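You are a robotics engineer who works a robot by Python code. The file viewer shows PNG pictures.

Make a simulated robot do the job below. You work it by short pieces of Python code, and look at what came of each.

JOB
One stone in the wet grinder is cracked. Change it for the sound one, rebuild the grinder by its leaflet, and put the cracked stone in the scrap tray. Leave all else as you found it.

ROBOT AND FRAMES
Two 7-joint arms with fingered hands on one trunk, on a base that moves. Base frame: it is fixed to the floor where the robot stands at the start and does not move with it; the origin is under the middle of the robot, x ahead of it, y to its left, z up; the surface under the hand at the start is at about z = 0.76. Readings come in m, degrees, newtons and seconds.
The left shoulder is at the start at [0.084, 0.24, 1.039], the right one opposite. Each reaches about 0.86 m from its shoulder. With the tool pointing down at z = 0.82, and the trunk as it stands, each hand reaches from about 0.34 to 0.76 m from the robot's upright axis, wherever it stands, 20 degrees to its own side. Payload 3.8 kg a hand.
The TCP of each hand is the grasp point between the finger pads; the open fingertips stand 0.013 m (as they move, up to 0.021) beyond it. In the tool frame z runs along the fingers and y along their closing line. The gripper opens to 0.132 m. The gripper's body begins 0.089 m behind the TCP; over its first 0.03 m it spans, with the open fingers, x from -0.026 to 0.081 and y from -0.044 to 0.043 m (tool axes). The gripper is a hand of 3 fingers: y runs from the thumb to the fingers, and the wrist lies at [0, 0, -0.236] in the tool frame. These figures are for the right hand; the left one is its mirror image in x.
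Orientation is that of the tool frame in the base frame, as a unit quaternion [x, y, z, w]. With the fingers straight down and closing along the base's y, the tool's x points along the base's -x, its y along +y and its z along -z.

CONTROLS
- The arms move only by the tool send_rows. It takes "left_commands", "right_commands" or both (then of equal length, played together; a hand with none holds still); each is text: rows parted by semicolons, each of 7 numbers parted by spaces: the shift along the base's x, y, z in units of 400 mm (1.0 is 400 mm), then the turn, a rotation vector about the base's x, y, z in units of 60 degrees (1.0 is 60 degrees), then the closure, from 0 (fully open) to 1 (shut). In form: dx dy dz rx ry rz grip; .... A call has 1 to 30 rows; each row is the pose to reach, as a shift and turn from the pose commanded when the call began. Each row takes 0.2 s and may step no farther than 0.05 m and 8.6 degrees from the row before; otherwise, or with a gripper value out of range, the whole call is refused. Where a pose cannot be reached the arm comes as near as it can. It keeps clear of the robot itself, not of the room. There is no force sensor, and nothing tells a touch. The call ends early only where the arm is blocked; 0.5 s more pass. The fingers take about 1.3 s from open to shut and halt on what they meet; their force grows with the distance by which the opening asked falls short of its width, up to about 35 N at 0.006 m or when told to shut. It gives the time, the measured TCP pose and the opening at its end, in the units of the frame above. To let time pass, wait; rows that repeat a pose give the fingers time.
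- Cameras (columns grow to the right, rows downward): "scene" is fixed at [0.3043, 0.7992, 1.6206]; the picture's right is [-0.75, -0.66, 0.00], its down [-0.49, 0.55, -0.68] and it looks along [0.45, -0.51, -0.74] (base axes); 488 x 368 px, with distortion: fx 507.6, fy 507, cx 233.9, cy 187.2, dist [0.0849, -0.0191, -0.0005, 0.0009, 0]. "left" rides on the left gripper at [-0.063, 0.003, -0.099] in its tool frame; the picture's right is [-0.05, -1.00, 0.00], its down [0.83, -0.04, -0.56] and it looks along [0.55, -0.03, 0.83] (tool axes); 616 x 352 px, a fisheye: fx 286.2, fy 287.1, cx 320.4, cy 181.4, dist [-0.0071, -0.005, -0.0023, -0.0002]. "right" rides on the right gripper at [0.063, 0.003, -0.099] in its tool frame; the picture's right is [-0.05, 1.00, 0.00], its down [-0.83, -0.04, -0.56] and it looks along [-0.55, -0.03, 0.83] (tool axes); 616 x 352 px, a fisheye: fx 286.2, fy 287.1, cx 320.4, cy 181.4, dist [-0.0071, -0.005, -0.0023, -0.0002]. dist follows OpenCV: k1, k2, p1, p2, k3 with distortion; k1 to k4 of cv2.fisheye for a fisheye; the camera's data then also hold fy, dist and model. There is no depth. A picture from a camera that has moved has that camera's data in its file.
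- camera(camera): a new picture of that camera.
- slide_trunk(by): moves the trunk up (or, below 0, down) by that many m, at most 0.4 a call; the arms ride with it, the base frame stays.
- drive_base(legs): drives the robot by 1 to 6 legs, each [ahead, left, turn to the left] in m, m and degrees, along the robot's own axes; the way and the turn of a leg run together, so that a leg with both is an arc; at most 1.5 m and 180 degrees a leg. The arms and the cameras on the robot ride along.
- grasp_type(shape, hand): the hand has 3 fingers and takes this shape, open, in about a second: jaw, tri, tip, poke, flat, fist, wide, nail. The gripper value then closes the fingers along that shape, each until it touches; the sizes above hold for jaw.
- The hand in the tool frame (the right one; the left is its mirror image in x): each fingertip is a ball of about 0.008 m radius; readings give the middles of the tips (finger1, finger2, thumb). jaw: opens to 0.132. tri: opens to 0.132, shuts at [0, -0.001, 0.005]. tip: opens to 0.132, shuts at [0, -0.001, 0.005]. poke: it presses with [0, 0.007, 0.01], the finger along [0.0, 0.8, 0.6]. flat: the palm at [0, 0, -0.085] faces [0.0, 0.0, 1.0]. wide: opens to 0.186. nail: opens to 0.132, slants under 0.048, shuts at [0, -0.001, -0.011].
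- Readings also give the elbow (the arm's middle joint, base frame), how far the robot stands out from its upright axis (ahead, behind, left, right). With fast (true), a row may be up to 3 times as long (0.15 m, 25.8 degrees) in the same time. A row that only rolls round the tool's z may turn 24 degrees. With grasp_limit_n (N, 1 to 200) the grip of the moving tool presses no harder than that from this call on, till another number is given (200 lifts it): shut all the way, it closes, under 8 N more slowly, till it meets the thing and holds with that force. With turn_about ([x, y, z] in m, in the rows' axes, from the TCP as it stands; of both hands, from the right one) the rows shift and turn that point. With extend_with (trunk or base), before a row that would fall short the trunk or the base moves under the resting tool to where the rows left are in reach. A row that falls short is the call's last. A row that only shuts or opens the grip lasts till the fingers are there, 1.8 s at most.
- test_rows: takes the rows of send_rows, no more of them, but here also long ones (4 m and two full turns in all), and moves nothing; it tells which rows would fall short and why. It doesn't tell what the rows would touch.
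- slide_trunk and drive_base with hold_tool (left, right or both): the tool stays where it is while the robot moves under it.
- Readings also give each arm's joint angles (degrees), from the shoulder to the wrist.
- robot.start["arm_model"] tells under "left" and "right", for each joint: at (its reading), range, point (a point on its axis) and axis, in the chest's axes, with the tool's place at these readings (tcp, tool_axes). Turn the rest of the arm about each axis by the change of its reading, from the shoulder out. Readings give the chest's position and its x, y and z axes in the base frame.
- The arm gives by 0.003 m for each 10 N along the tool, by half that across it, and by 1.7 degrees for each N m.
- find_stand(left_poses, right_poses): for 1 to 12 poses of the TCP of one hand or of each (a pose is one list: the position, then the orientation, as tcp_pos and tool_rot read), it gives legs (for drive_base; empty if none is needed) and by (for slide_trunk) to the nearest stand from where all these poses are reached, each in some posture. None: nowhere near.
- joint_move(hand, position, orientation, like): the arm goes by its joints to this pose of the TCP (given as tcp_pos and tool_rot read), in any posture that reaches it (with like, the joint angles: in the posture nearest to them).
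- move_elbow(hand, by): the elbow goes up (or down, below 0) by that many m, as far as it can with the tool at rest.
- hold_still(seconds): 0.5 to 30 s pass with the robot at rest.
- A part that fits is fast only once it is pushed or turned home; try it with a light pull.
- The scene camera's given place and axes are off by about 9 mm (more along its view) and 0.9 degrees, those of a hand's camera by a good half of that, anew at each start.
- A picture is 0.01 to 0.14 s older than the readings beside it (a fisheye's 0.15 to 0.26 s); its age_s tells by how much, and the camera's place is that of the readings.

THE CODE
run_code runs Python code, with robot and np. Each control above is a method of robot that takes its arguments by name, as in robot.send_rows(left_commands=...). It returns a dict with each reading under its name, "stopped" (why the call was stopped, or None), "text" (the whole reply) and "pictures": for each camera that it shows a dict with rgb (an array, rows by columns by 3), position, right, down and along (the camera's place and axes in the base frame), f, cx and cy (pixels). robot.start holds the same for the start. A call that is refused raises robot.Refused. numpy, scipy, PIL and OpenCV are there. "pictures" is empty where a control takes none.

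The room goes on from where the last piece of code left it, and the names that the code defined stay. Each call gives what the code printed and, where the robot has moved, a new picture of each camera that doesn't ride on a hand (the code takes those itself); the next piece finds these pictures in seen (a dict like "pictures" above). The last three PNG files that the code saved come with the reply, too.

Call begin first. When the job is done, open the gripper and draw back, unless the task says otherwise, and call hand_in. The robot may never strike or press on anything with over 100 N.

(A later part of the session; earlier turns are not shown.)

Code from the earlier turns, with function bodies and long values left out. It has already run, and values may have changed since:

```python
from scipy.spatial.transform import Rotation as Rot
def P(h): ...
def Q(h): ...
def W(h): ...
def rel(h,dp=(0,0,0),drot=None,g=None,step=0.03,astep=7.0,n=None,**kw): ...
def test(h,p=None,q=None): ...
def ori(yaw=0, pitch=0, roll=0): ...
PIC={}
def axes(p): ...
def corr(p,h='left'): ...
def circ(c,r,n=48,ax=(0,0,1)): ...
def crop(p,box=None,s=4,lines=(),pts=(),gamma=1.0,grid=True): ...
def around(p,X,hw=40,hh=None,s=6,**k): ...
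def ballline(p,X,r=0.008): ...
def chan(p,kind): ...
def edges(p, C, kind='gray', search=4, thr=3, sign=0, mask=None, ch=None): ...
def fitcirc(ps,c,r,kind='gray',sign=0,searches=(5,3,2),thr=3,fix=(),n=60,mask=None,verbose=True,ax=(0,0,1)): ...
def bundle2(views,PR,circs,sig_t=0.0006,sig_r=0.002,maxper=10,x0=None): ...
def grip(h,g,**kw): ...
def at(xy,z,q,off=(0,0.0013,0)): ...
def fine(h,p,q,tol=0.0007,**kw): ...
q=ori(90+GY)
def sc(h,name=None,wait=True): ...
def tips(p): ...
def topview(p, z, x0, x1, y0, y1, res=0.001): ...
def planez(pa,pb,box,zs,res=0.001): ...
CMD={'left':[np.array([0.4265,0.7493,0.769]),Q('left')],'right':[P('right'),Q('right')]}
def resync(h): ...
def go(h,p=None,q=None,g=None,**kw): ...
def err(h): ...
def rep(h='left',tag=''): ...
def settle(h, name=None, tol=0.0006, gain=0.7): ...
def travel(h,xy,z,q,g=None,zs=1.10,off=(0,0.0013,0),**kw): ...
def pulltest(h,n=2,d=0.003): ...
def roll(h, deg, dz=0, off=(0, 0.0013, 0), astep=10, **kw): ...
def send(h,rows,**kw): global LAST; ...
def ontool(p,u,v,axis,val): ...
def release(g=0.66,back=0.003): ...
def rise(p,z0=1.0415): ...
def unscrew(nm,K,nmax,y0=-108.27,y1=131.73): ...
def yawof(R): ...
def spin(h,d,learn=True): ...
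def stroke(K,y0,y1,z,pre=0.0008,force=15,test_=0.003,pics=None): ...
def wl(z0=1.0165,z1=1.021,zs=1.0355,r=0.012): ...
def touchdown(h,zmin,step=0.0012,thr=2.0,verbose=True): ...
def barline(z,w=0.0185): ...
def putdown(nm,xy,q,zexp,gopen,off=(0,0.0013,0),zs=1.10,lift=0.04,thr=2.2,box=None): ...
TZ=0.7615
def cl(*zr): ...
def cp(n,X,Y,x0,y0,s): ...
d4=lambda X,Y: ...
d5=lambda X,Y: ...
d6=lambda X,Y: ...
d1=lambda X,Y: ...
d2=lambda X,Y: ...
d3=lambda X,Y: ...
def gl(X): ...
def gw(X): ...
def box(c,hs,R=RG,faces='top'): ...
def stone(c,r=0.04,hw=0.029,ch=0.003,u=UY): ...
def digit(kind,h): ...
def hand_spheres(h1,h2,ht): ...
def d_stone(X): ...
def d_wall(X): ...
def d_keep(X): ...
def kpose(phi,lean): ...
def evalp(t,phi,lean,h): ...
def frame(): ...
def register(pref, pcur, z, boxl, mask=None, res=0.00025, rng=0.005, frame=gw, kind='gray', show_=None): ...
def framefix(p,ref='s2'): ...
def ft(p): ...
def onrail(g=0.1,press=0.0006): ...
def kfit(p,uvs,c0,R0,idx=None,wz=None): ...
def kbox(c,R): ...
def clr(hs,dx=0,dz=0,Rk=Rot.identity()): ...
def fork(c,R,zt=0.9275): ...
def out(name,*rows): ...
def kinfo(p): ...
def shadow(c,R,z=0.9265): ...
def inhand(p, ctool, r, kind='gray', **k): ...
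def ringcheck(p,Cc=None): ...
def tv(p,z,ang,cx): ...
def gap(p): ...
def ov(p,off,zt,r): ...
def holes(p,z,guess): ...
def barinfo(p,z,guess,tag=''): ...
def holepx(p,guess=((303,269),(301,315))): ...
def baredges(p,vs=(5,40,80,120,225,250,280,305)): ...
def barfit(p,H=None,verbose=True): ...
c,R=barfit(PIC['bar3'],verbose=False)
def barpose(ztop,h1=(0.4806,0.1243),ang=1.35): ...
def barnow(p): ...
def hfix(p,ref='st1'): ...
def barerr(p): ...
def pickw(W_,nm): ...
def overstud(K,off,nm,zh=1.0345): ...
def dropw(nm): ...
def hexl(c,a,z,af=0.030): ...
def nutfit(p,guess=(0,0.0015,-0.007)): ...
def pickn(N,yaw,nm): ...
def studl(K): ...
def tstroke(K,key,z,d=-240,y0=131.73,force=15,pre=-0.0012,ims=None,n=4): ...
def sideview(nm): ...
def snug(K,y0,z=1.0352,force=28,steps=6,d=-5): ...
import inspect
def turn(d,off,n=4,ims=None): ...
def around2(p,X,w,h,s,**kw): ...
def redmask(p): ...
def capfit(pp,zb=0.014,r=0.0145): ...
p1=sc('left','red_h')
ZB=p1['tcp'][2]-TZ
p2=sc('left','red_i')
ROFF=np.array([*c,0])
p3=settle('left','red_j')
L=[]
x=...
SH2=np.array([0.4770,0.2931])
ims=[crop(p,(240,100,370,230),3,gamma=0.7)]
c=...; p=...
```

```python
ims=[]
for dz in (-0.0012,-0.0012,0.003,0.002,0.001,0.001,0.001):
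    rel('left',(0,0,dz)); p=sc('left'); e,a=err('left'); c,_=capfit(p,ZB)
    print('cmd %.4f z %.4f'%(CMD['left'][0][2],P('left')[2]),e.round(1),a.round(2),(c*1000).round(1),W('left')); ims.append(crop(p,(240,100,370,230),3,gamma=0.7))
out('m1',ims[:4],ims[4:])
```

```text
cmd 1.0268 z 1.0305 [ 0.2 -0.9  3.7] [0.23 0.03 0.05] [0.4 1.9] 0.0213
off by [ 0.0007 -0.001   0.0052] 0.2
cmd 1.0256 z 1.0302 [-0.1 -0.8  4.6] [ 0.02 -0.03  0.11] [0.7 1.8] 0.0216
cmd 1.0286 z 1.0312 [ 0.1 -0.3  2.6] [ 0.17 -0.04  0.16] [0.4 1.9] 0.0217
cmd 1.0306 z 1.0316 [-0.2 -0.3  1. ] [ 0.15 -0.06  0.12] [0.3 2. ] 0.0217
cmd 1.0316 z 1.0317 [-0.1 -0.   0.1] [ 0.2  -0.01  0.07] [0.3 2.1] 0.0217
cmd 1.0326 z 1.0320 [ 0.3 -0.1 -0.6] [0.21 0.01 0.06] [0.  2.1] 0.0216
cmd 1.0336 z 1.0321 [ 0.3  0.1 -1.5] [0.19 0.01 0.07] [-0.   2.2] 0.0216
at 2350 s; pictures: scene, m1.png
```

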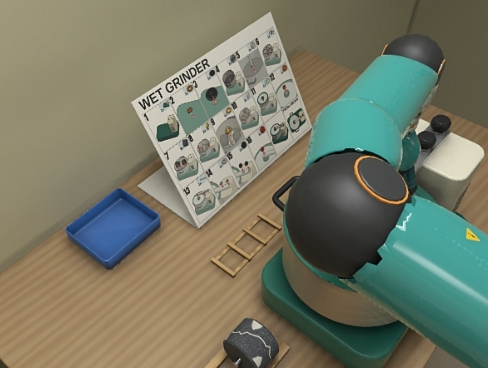

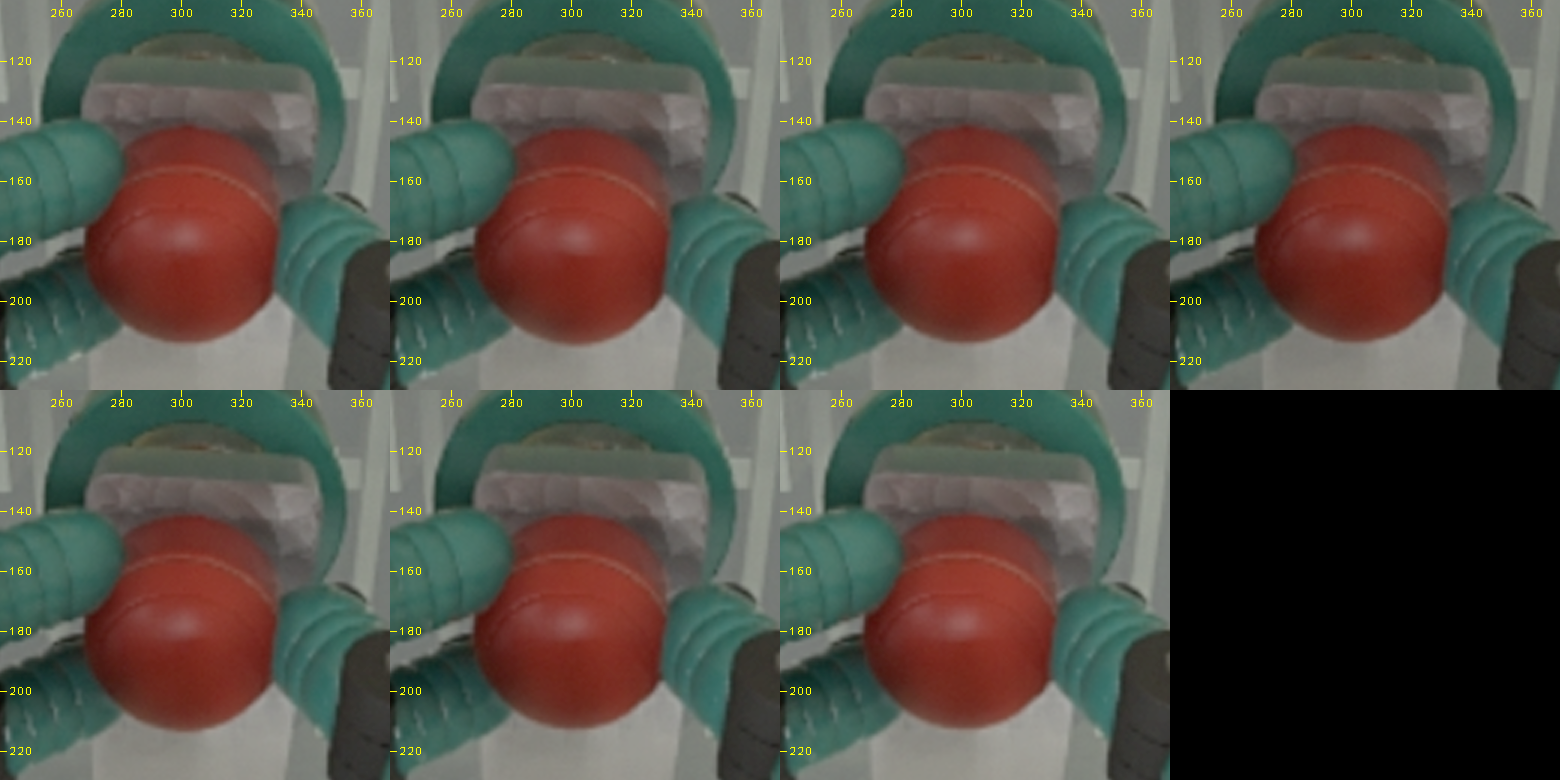

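```python
for dz in (0.0006,0.0006):
    rel('left',(0,0,dz)); p=sc('left'); e,a=err('left'); c,_=capfit(p,ZB)
    print('cmd %.4f z %.4f'%(CMD['left'][0][2],P('left')[2]),e.round(1),a.round(2),(c*1000).round(1),W('left'))
out('m1',[crop(p,(240,100,370,230),4,gamma=0.7)])
```

```text
cmd 1.0342 z 1.0319 [ 0.4 -0.2 -2.3] [0.16 0.05 0.03] [-0.1  2.3] 0.0211
cmd 1.0348 z 1.0319 [ 0.5 -0.2 -2.9] [0.15 0.06 0.03] [-0.1  2.3] 0.0211
at 2352 s; pictures: scene, m1.png
```

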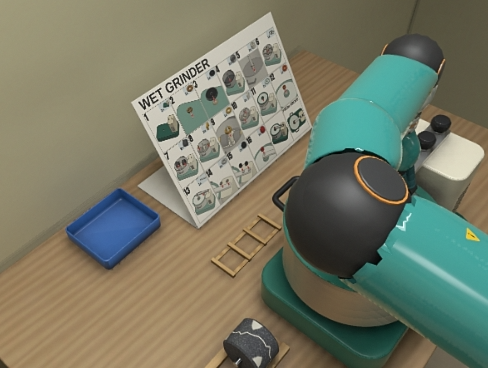

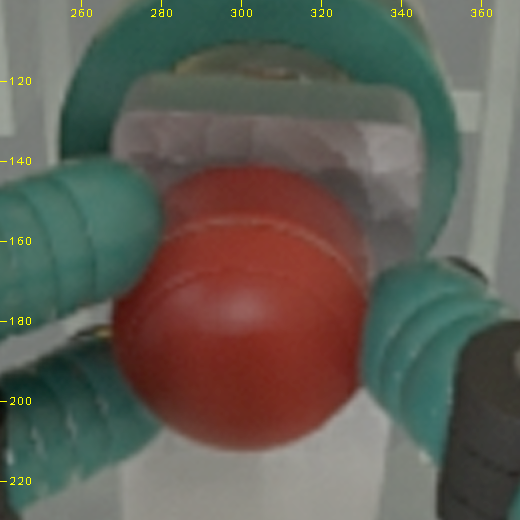

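```python
rel('left',(0,0,-0.004)); rel('left',(0,0,-0.003)); sc('left'); rep(); rel('left',(0,0,0.003)); sc('left'); rep()
grip('left',0.6); rel('left',(0,0,0.002))
go('left',PIC['r1']['tcp'],q,step=0.005); pa=settle('left','red_done1'); rep()
go('left',PIC['r0']['tcp'],q,step=0.008); pb=settle('left','red_done0'); rep()
B=(230,70,390,240)
out('m1',[crop(PIC['r1'],B,4,gamma=0.7),crop(pa,B,4,gamma=0.7)],[crop(PIC['r0'],B,4,gamma=0.7),crop(pb,B,4,gamma=0.7)])
```

```text
p [0.4798 0.2929 1.0305] e_mm [ 0.  -0.6  2.7] e_deg [0.03 0.06 0.06] w 0.0215
 p [0.4797 0.2933 1.0312] e_mm [-0.2 -0.2  0.4] e_deg [0.2  0.1  0.08] w 0.0214
 p [0.4748 0.2935 1.0298] e_mm [-0.1  0.1 -1. ] e_deg [ 0.17 -0.15  0.02] w 0.0528
 p [0.4769 0.296  1.0571] e_mm [0.5 0.8 0.4] e_deg [ 0.16 -0.01  0.08] w 0.0528
at 2360 s; pictures: scene, m1.png
```

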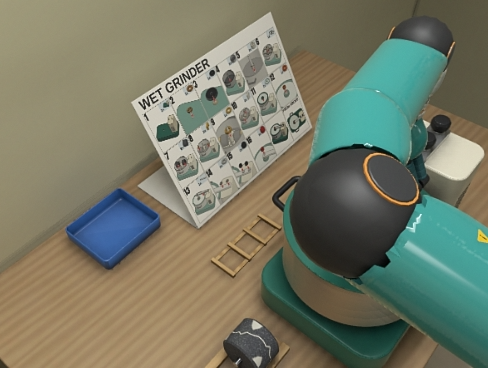

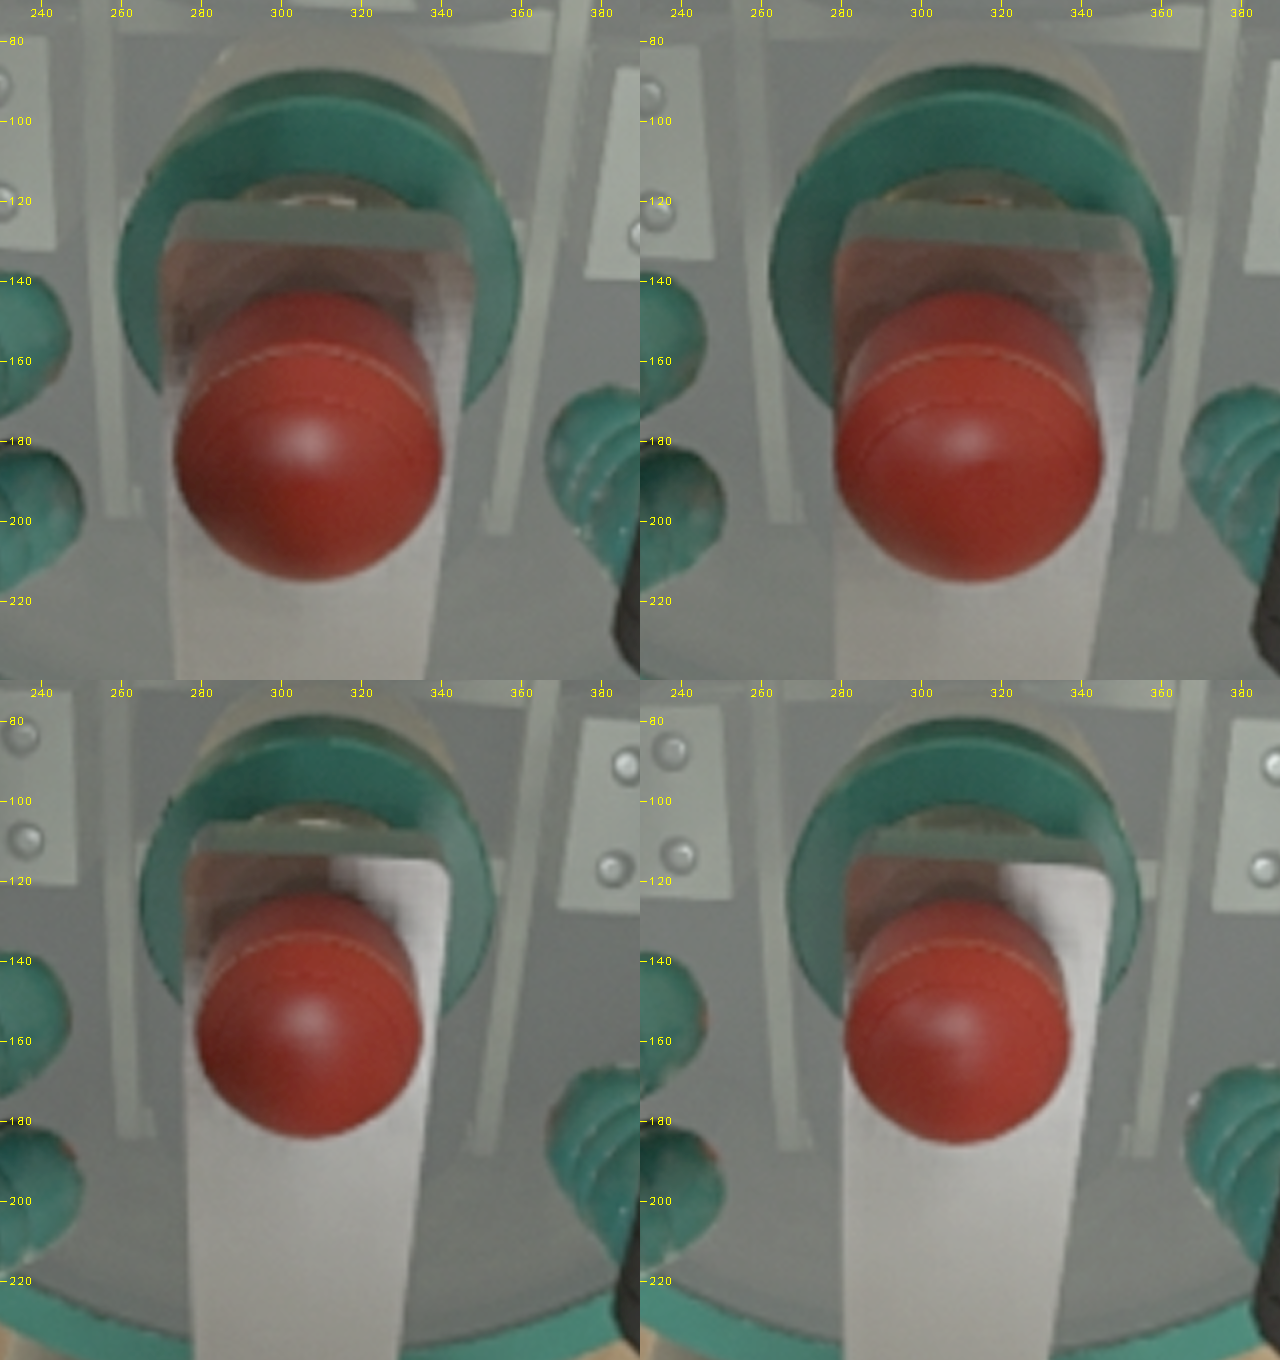

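```python
go('left',[0.477,0.296,1.10],q)
r=robot.camera(camera='right')
print(r['text'])
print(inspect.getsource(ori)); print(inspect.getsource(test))
for pit in (0,10,20,30):
    for sgn in (1,):
        qq=R.from_euler('y',-pit,degrees=True)*q
        print(pit, qq.apply([0,0,1]).round(2), robot.find_stand(left_poses=[[[0.91,0.50,0.812],list(qq.as_quat())],[[0.89,0.50,0.90],list(qq.as_quat())]])['text'])
```

```text
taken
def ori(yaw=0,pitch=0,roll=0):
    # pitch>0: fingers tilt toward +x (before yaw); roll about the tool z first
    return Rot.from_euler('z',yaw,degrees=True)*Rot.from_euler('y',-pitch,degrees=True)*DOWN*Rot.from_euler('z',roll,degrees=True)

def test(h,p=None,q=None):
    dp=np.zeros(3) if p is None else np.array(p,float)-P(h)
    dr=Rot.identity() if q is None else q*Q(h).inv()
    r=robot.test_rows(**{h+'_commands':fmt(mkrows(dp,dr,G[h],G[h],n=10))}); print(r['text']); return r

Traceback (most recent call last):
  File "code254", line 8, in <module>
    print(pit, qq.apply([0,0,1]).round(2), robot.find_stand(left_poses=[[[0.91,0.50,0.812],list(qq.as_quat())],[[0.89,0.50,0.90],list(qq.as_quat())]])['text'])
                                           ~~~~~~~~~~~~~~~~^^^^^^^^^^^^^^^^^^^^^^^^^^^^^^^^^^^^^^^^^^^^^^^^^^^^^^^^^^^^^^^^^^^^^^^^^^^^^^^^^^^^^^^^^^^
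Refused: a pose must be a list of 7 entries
at 2361 s; pictures: scene
```

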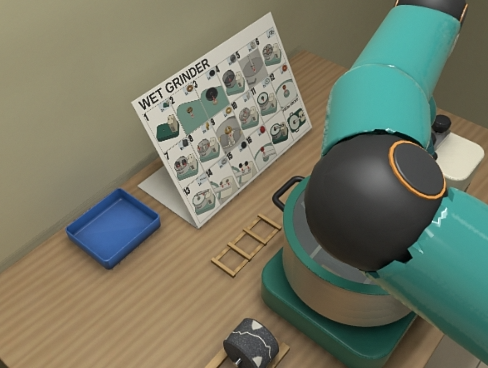

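```python
r=robot.hold_still(seconds=0.5); print(r['text'])
for pit in (0,10,20,30,40):
    qq=Rot.from_euler('y',-pit,degrees=True)*q
    print(pit, qq.apply([0,0,1]).round(2), robot.find_stand(left_poses=[[0.91,0.50,0.812]+[float(v) for v in qq.as_quat()],[0.89,0.50,0.88]+[float(v) for v in qq.as_quat()]])['text'])
```

```text
time: 2361.5
left_tcp_pos: [0.478, 0.2963, 1.0981]
left_tool_rot: [0.718, -0.696, 0.0, -0.002]
left_gripper_width: 0.0528
left_shape: jaw
left_fingertips: [[-0.0108, 0.0341, 0.0059], [0.0116, 0.0339, 0.0045], [0.0001, -0.0366, 0.0038]]
left_joint angles: [120.4, 48.7, -87.5, 101.2, -63.2, 83.8, 76.5]
left_elbow: [0.3714, 0.5747, 1.3556]
right_tcp_pos: [0.3928, -0.181, 1.1779]
right_tool_rot: [0.001, 1.0, 0.003, 0.002]
right_gripper_width: 0.1317
right_shape: jaw
right_fingertips: [[0.0121, 0.0739, 0.0058], [-0.0116, 0.0743, 0.0056], [0.0005, -0.0749, 0.0039]]
right_joint angles: [63.2, 104.7, -24.5, 106.6, 115.5, -112.4, -59.5]
right_elbow: [0.149, -0.294, 1.2877]
trunk travel left (down, up): [-0.48, 0.002]
robot x, y, heading: [0.072, 0.2474, -0.2]
stands out: [0.474, 0.28, 0.391, 0.615]
chest position: [0.0592, 0.2488, 1.1813]
chest axes: [[0.9911, -0.0034, -0.1334], [0.0034, 1.0, 0.0], [0.1334, -0.0005, 0.9911]]
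0 [ 0.  0. -1.] legs: [[0.075, 0.15, 0.0], [0.0, 0.0, -60.0]]
by: -0.1
10 [ 0.17  0.   -0.98] legs: [[0.075, 0.15, 0.0], [0.0, 0.0, -60.0]]
by: -0.1
20 [ 0.34  0.   -0.94] legs: [[0.075, 0.15, 0.0], [0.0, 0.0, -30.0]]
by: -0.2
30 [ 0.5   0.   -0.87] legs: [[0.075, -0.075, 0.0], [0.0, 0.0, -30.0]]
by: -0.1
40 [ 0.64 -0.   -0.77] legs: [[0.075, -0.075, 0.0], [0.0, 0.0, -15.0]]
by: -0.1
at 2361 s; pictures: scene
```

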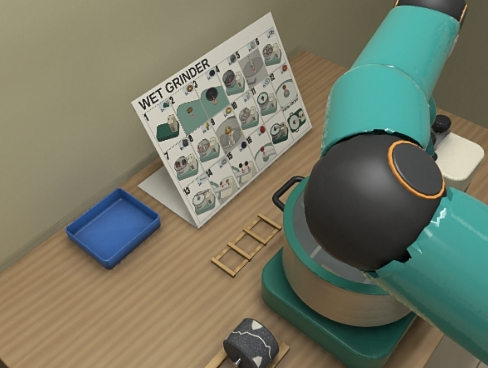

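```python
ks=['a1','a2','a3','b1','a4','a5','a6','a7','a8','c1','t1','t2']
for k in ks: print(k,PIC[k]['tcp'].round(2) if 'tcp' in PIC[k] else None,np.round(PIC[k]['along'],2))
from PIL import Image
rows=[np.hstack([PIC[k]['rgb'] for k in ks[i:i+3]]) for i in range(0,12,3)]
Image.fromarray(np.vstack(rows)).save('m1.png')
print(robot.start['text'][:1500])
```

```text
a1 None [ 0.55  0.03 -0.83]
a2 None [ 0.85  0.03 -0.52]
a3 None [ 0.88  0.04 -0.47]
b1 None [ 0.03  0.56 -0.83]
a4 None [ 0.86  0.03 -0.51]
a5 None [ 0.75  0.03 -0.66]
a6 None [ 0.81  0.03 -0.59]
a7 None [ 0.81  0.02 -0.59]
a8 None [ 0.82  0.03 -0.57]
c1 None [ 0.55  0.03 -0.83]
t1 [0.42 0.6  1.05] [ 0.06 -0.55 -0.83]
t2 [0.42 0.6  0.92] [ 0.06 -0.55 -0.83]
time: 0.0
left_tcp_pos: [0.3442, 0.5086, 1.047]
left_tool_rot: [-0.001, 1.0, 0.001, 0.002]
left_gripper_width: 0.1317
left_shape: jaw
left_fingertips: [[-0.012, 0.0745, 0.0047], [0.0116, 0.074, 0.0055], [-0.0009, -0.0756, 0.0038]]
left_joint angles: [59.5, 144.4, -35.8, 99.3, -44.0, 88.0, -95.1]
left_elbow: [0.048, 0.4636, 1.2707]
right_tcp_pos: [0.3716, 0.0146, 1.1133]
right_tool_rot: [0.001, 1.0, -0.001, -0.001]
right_gripper_width: 0.1317
right_shape: jaw
right_fingertips: [[0.0121, 0.0739, 0.0058], [-0.0116, 0.0743, 0.0056], [0.0005, -0.0749, 0.0039]]
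right_joint angles: [141.1, 38.6, -53.3, 92.8, 118.8, -115.2, 7.5]
right_elbow: [0.3803, -0.2475, 1.2094]
trunk travel left (down, up): [-0.35, 0.132]
robot x, y, heading: [-0.002, 0.0007, -0.3]
stands out: [0.453, 0.28, 0.593, 0.315]
chest position: [0.0478, 0.0009, 1.0478]
chest axes: [[0.874, 0.0, -0.4859], [0.0, 1.0, 0.0], [0.4859, 0.0, 0.874]]
at 2361 s; pictures: m1.png
```

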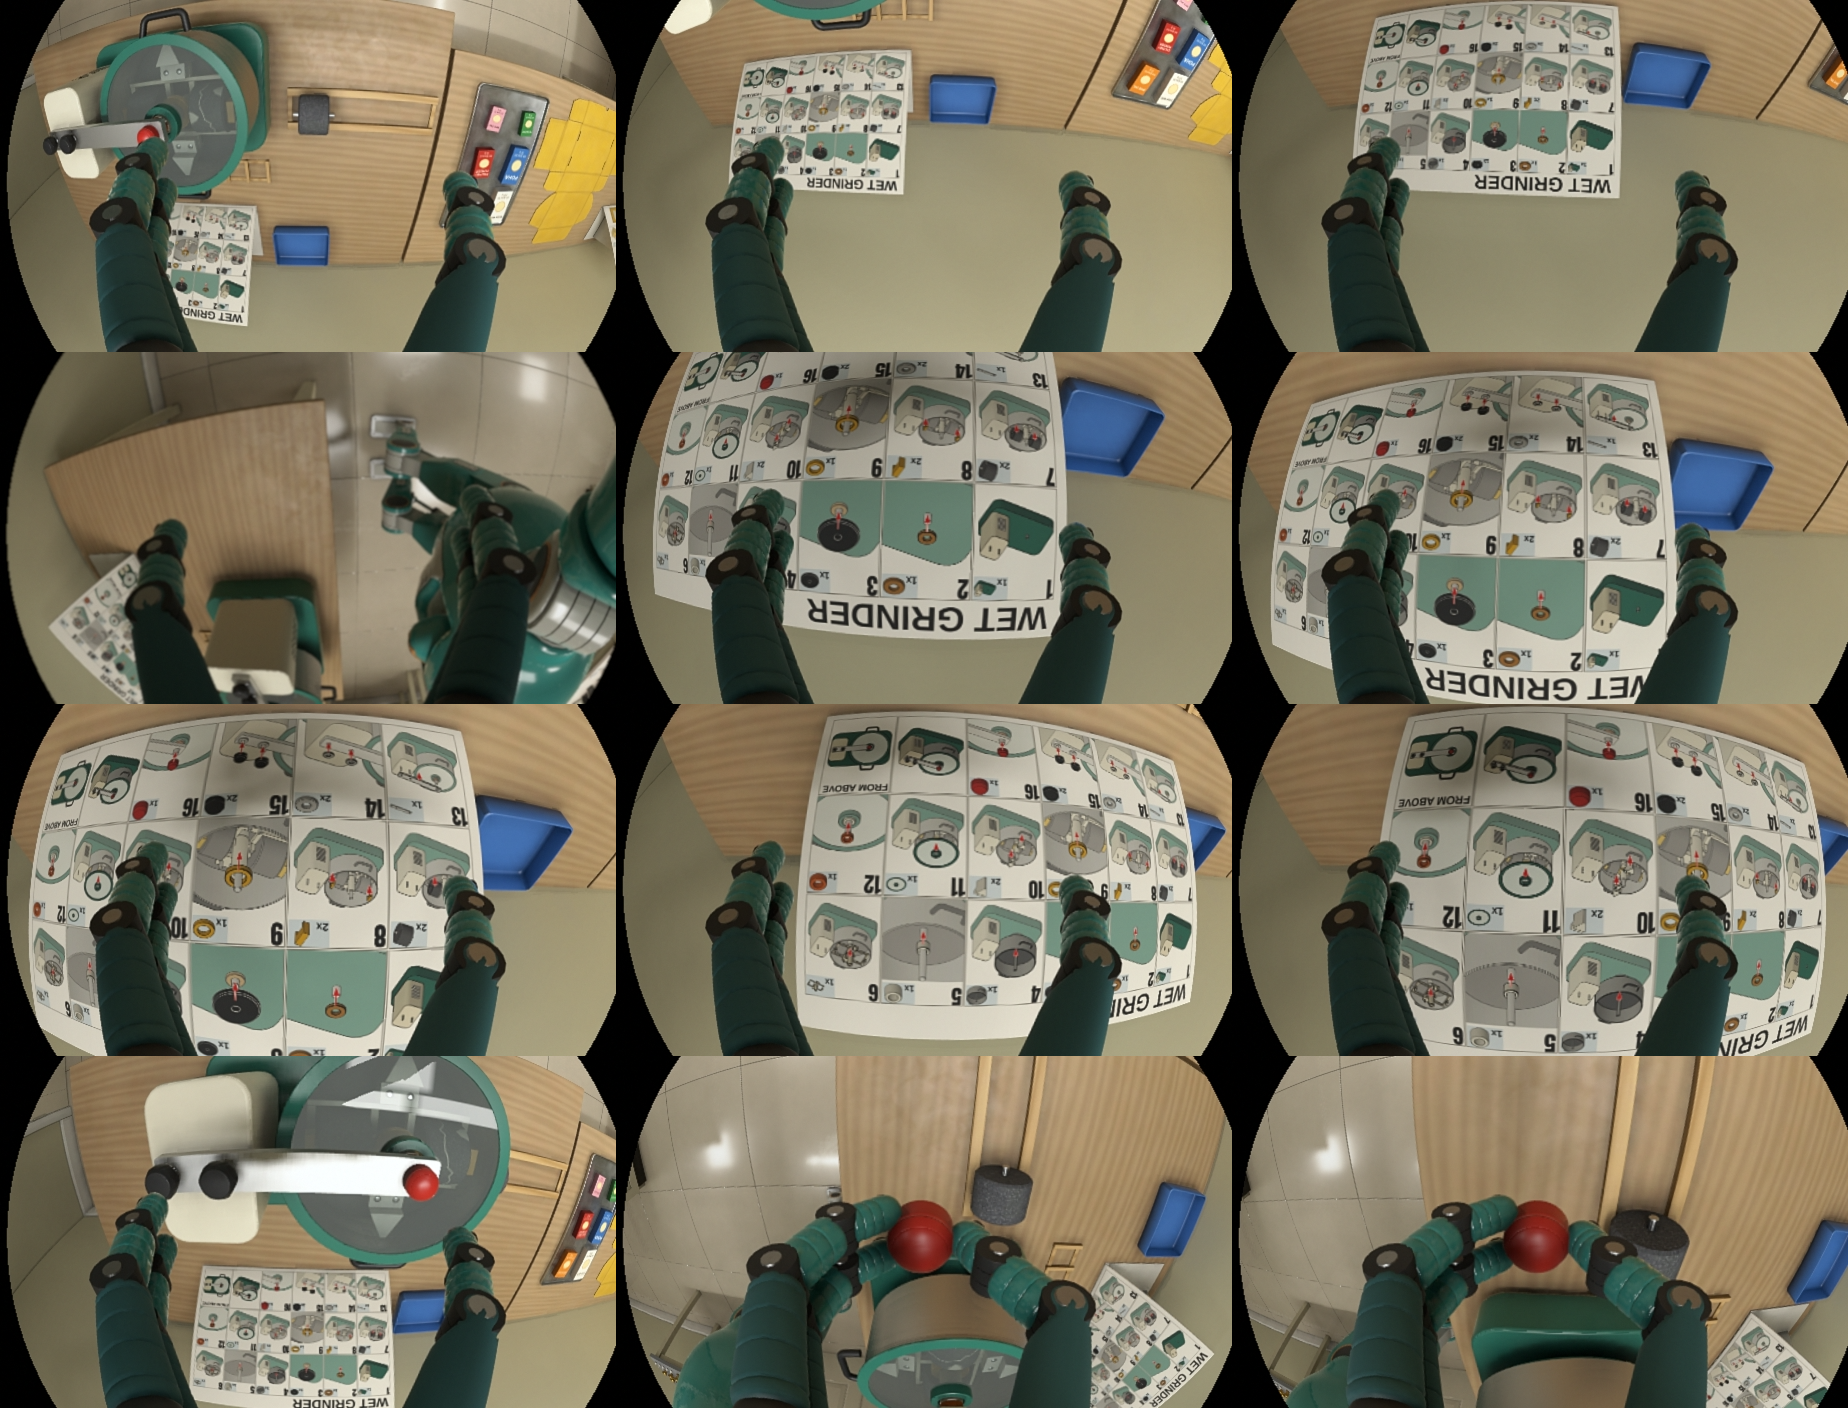

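```python
am=robot.start['arm_model']['left']
for j in am['joints'] if isinstance(am,dict) and 'joints' in am else am: print(j)
resync('right'); print(P('right'),yawof(Q('right')))
test('right',[0.36,-0.12,1.18],ori(150))
test('right',[0.36,-0.12,1.18],ori(-150))
test('right',[0.36,-0.12,1.18],ori(90))
```

```text
at
range
point
axis
slides
tcp
tool_axes
[ 0.3928 -0.1811  1.1775] -0.11424866116690449
right hand would fall short: row 9, 10 (row 9: joint 6, 7 at its end (1 is at the shoulder); short by 0.002 m and 7.0 degrees; another posture of the arm reaches the last pose; with extend_with the robot looks for a place from which the rows are in reach)
right fingertips at the last pose, as now bent (base frame): [[0.334, -0.189, 1.175], [0.313, -0.177, 1.175], [0.398, -0.054, 1.177]]
every row is in reach
right fingertips at the last pose, as now bent (base frame): [[0.408, -0.177, 1.175], [0.387, -0.189, 1.175], [0.323, -0.054, 1.177]]
every row is in reach
right fingertips at the last pose, as now bent (base frame): [[0.287, -0.131, 1.175], [0.287, -0.107, 1.175], [0.436, -0.119, 1.177]]
at 2361 s; pictures: scene
```

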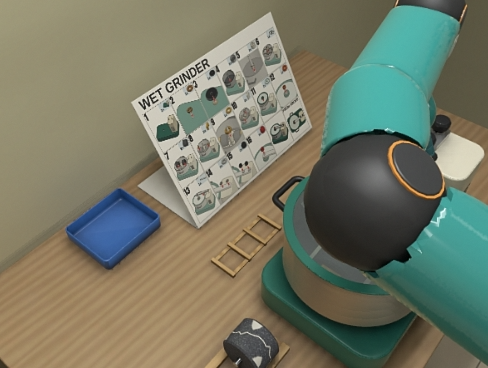

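```python
for k in am: print(k,np.round(am[k],3).tolist() if k!='slides' else am[k])
go('right',[0.34,-0.16,1.18],ori(100),astep=8); p=sc('right','body1'); rep('right')
out('m1',[crop(p,(0,0,616,352),3,gamma=0.7)])
```

```text
at [59.49, 144.44, -35.78, 99.3, -44.0, 87.98, -95.12]
range [[-66.0, 170.0], [-23.0, 147.0], [-147.0, 147.0], [2.0, 144.0], [-164.0, 164.0], [-115.0, 115.0], [-172.0, 172.0]]
point [[0.02, 0.174, 0.0], [0.038, 0.24, 0.01], [-0.013, 0.305, 0.061], [-0.106, 0.462, 0.196], [-0.034, 0.491, 0.258], [0.146, 0.509, 0.349], [0.173, 0.509, 0.301]]
axis [[0.0, -0.955, -0.296], [0.508, -0.255, 0.823], [0.522, -0.67, -0.529], [0.26, 0.715, -0.649], [-0.886, -0.09, -0.454], [-0.08, 0.996, -0.043], [-0.487, -0.001, 0.873]]
slides [False, False, False, False, False, False, False]
tcp [0.261, 0.509, 0.143]
tool_axes [[-0.873, -0.001, -0.487], [-0.002, 1.0, 0.0], [0.487, 0.001, -0.873]]
Traceback (most recent call last):
  File "code258", line 2, in <module>
    go('right',[0.34,-0.16,1.18],ori(100),astep=8); p=sc('right','body1'); rep('right')
                                                      ~~^^^^^^^^^^^^^^^^^
  File "code31", line 6, in sc
    Rc=Rot.from_matrix(axes(p))*MR[h].inv(); Rt=Rot.concatenate([Rc,Q(h)]).mean()
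                                ~~^^^
KeyError: 'right'
at 2365 s; pictures: scene
```

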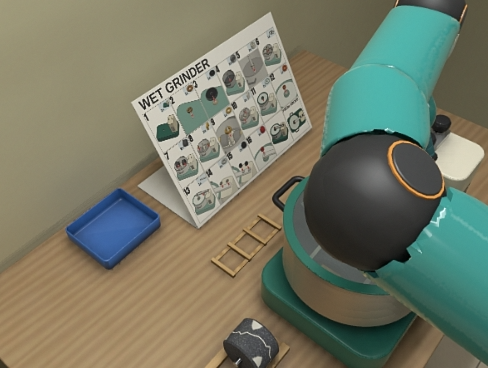

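```python
r=robot.camera(camera='right'); pr=r['pictures']['right']; PIC['body1']=pr; print(pr['position'],pr['along'],pr['right'])
out('m1',[crop(pr,(0,0,616,352),3,gamma=0.7)])
```

```text
[ 0.3475 -0.222   1.2778] [-0.0623  0.5538 -0.8303] [-0.9931 -0.1178 -0.004 ]
at 2365 s; pictures: m1.png
```

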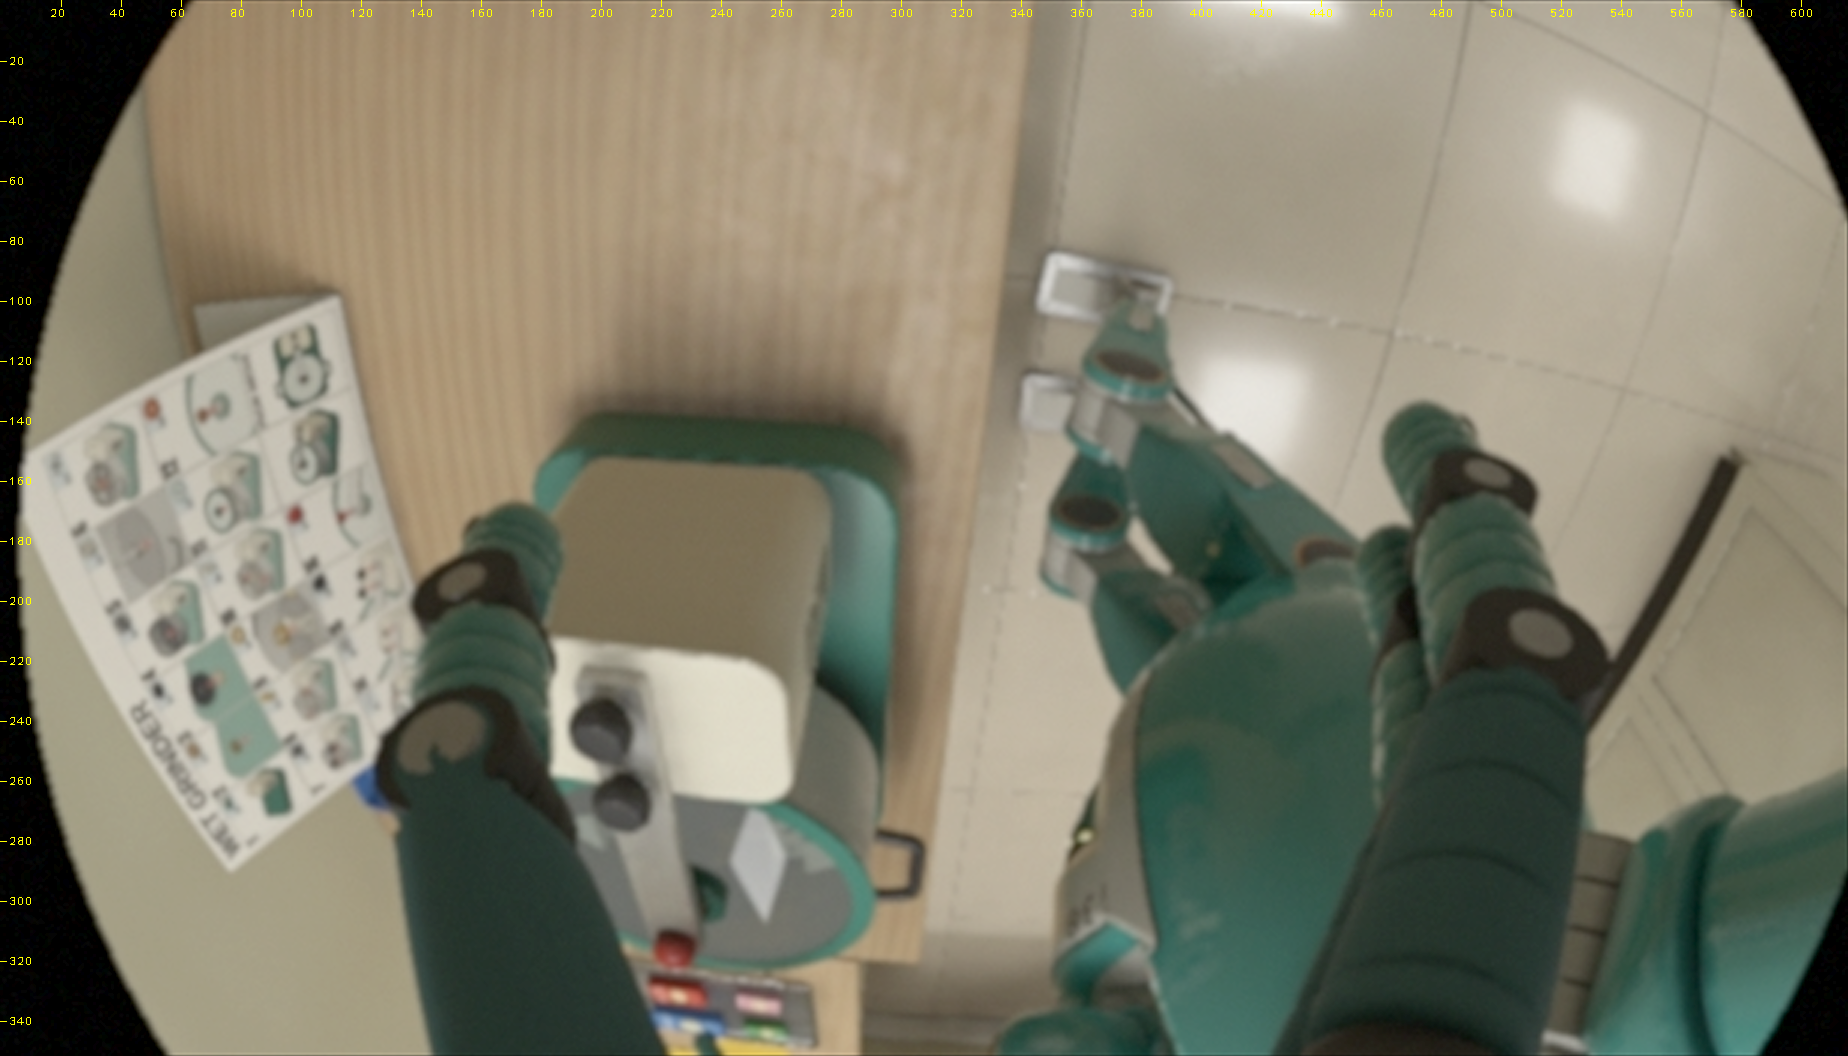

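```python
go('right',[0.36,-0.18,1.18],ori(0),astep=8)
SOFF=np.array([0,-0.001,0]); SC=np.array([0.525,0.514])
go('left',[0.50,0.54,1.10],q,0.27); go('left',at(SC,0.90,q,SOFF),q); p=settle('left','cs0'); rep()
out('m1',[crop(p,(150,10,470,280),4,gamma=0.8,lines=[circ([SC[0],SC[1]+s,0.8015],0.04,ax=(0,1,0)) for s in (-0.029,0.029)])])
```

```text
 p [0.5256 0.5146 0.8993] e_mm [ 1.6  0.6 -0.7] e_deg [ 0.16 -0.02  0.07] w 0.096
at 2373 s; pictures: scene, m1.png
```

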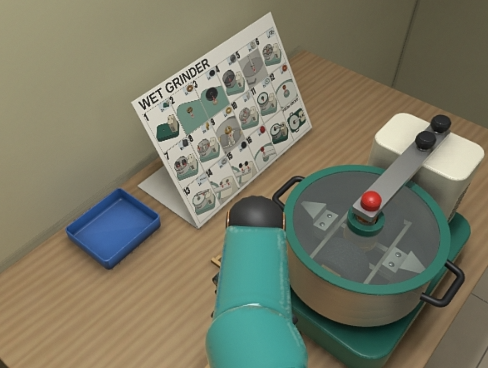

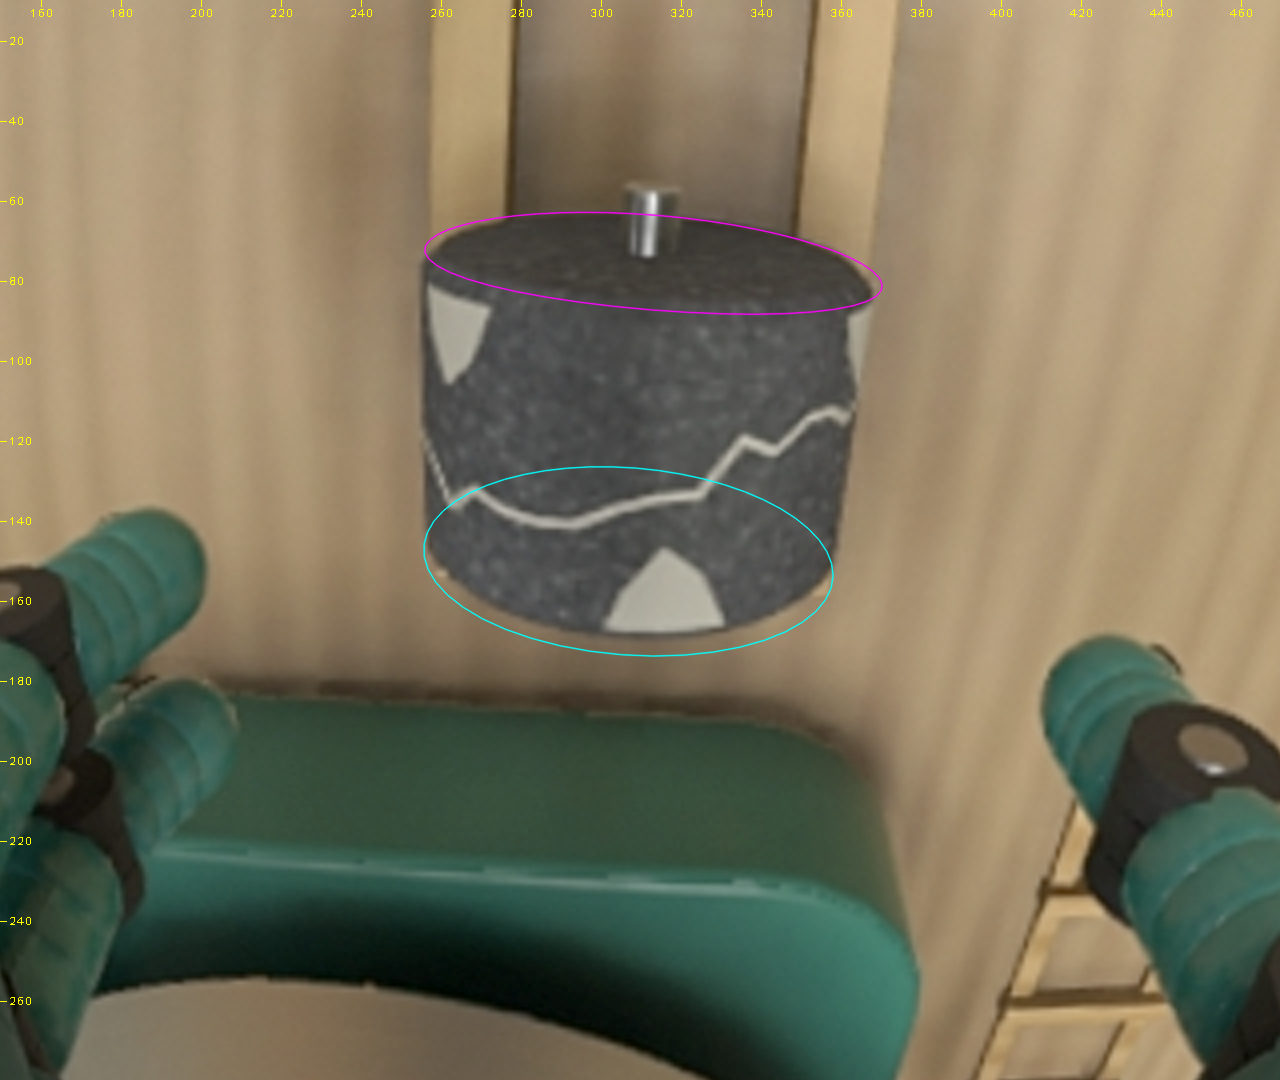

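```python
SC=np.array([0.5247,0.5152])
go('left',at(SC,0.85,q,SOFF),q,step=0.015); settle('left',gain=0.6)
go('left',at(SC,0.8075,q,SOFF),q,step=0.008); p=settle('left','cs1'); rep(); a=crop(p,(150,60,470,300),2.5,gamma=0.7)
grip('left',1.0,grasp_limit_n=35); p=sc('left','cs2'); rep(); ft(p); ZS=p['tcp'][2]-0.8015; b=crop(p,(150,60,470,300),2.5,gamma=0.7)
rel('left',(0,0,0.03),step=0.006); p=sc('left','cs3'); rep(); c=crop(p,(150,60,470,300),2.5,gamma=0.7)
out('m1',[a,b],[c])
```

```text
p [0.5231 0.5143 0.8073] e_mm [-0.6 -0.9 -0.2] e_deg [-0.53  0.04  0.06] w 0.096
 p [0.5234 0.5142 0.8073] e_mm [-0.3 -1.  -0.2] e_deg [-0.52  0.01 -0.03] w 0.0725
[[-0.0115, 0.0441, 0.0051], [0.0111, 0.0438, 0.0049], [0.0005, -0.0455, 0.0039]]
 p [0.5243 0.515  0.8378] e_mm [ 0.6 -0.2  0.3] e_deg [-0.53  0.08  0.08] w 0.0725
at 2383 s; pictures: scene, m1.png
```

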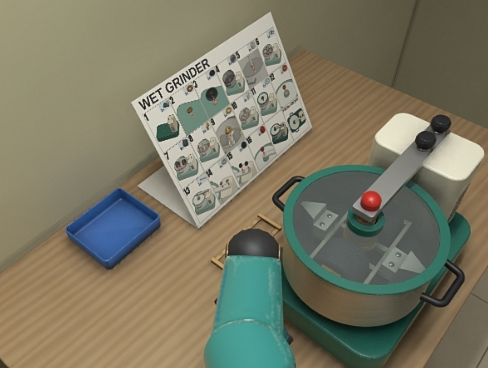

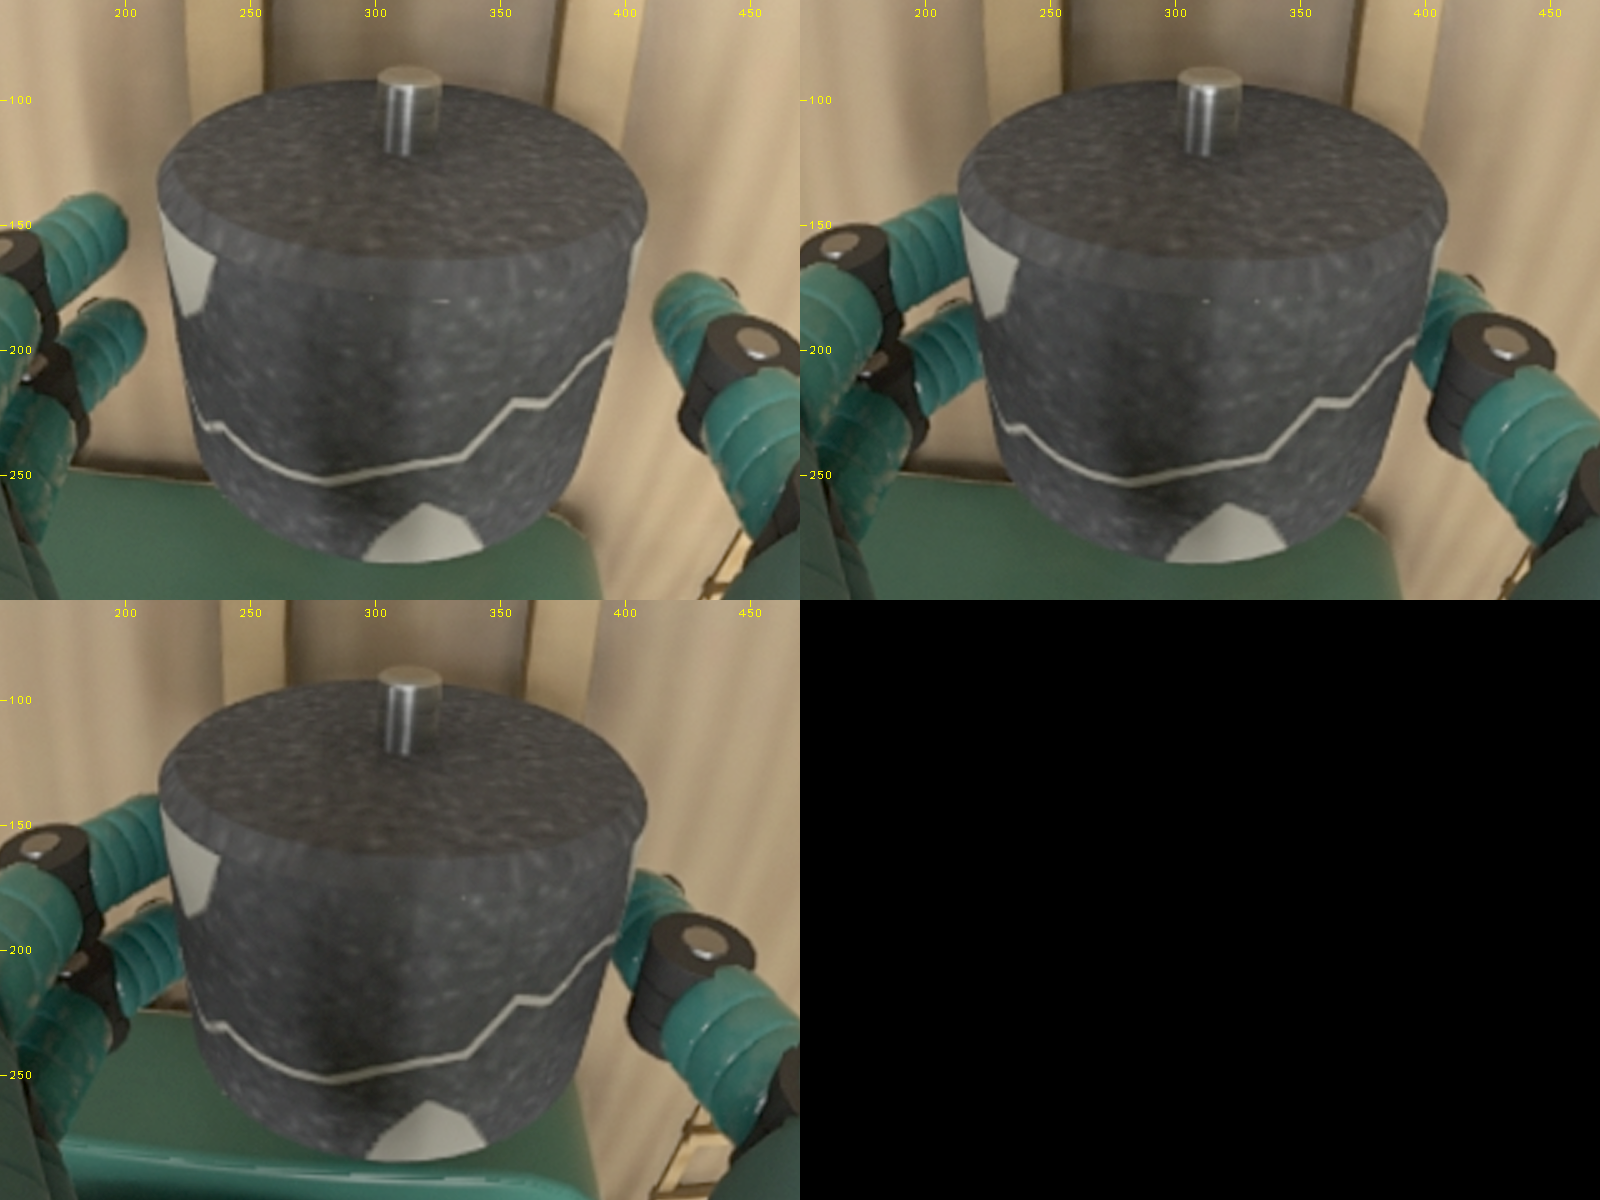

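```python
go('left',[0.51,0.56,0.93],q,step=0.015); go('left',[0.44,0.69,0.98],ori(46.7),step=0.015,astep=6); p=sc('left','cs4'); rep()
r=robot.drive_base(legs=[[0.0,0.19,0]]); print(r['text'])
sc('left'); resync('left'); resync('right')
```

```text
p [0.4401 0.691  0.9804] e_mm [0.1 1.  0.4] e_deg [-0.09  0.4  -0.15] w 0.0724
time: 2390.1
left_tcp_pos: [0.4393, 0.886, 0.9796]
left_tool_rot: [-0.396, 0.918, 0.001, -0.005]
left_gripper_width: 0.0724
left_shape: jaw
left_fingertips: [[-0.0115, 0.0441, 0.0051], [0.0111, 0.0438, 0.0049], [0.0005, -0.0455, 0.0039]]
left_joint angles: [95.1, 103.5, -94.8, 112.3, -77.2, 75.8, -17.7]
left_elbow: [0.171, 0.9862, 1.2823]
right_tcp_pos: [0.3615, 0.0174, 1.1808]
right_tool_rot: [-0.001, 1.0, -0.002, 0.001]
right_gripper_width: 0.1317
right_shape: jaw
right_fingertips: [[0.0121, 0.0739, 0.0058], [-0.0116, 0.0743, 0.0056], [0.0005, -0.0749, 0.0039]]
right_joint angles: [51.4, 118.5, -18.9, 111.2, 123.9, -103.3, -64.9]
right_elbow: [0.092, -0.0853, 1.3333]
trunk travel left (down, up): [-0.478, 0.004]
robot x, y, heading: [0.0792, 0.4405, -0.0]
stands out: [0.429, 0.28, 0.617, 0.603]
chest position: [0.0618, 0.4454, 1.1811]
chest axes: [[0.9902, -0.002, -0.1394], [0.0018, 1.0, -0.0013], [0.1394, 0.0011, 0.9902]]
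at 2391 s; pictures: scene
```

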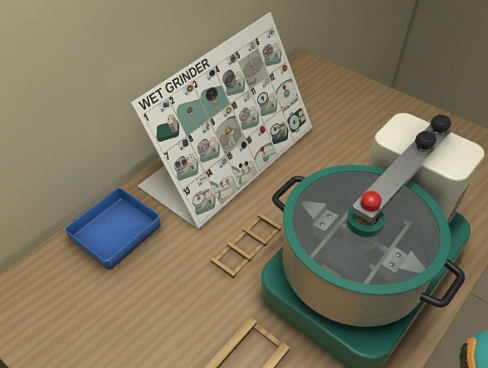

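```python
def st(r):
    for k in ('stopped','left_tcp_pos','left_gripper_width','left_elbow','right_tcp_pos','robot x, y, heading','stands out','chest position','chest axes'):
        print(k,r.get(k))
r=robot.drive_base(legs=[[0.0,0.0,-25]]); st(r)
sc('left'); resync('left'); resync('right')
robot.camera(camera='right'); print(P('right'),yawof(Q('right')))
go('right',None,ori(65),astep=8)
pr=robot.camera(camera='right')['pictures']['right']; PIC['body2']=pr
out('m1',[crop(pr,(0,0,616,352),3,gamma=0.7)])
```

```text
stopped None
left_tcp_pos [0.5923, 0.6878, 0.9806]
left_gripper_width 0.0718
left_elbow [0.3882, 0.8929, 1.2858]
right_tcp_pos [0.1541, -0.067, 1.1803]
robot x, y, heading [0.078, 0.4429, -25.1]
stands out [0.43, 0.28, 0.615, 0.604]
chest position [0.064, 0.4495, 1.18]
chest axes [[0.8966, -0.4204, -0.1394], [0.4245, 0.9054, -0.0002], [0.1263, -0.059, 0.9902]]
[ 0.1538 -0.067   1.1803] -24.70975789697417
at 2395 s; pictures: scene, m1.png
```

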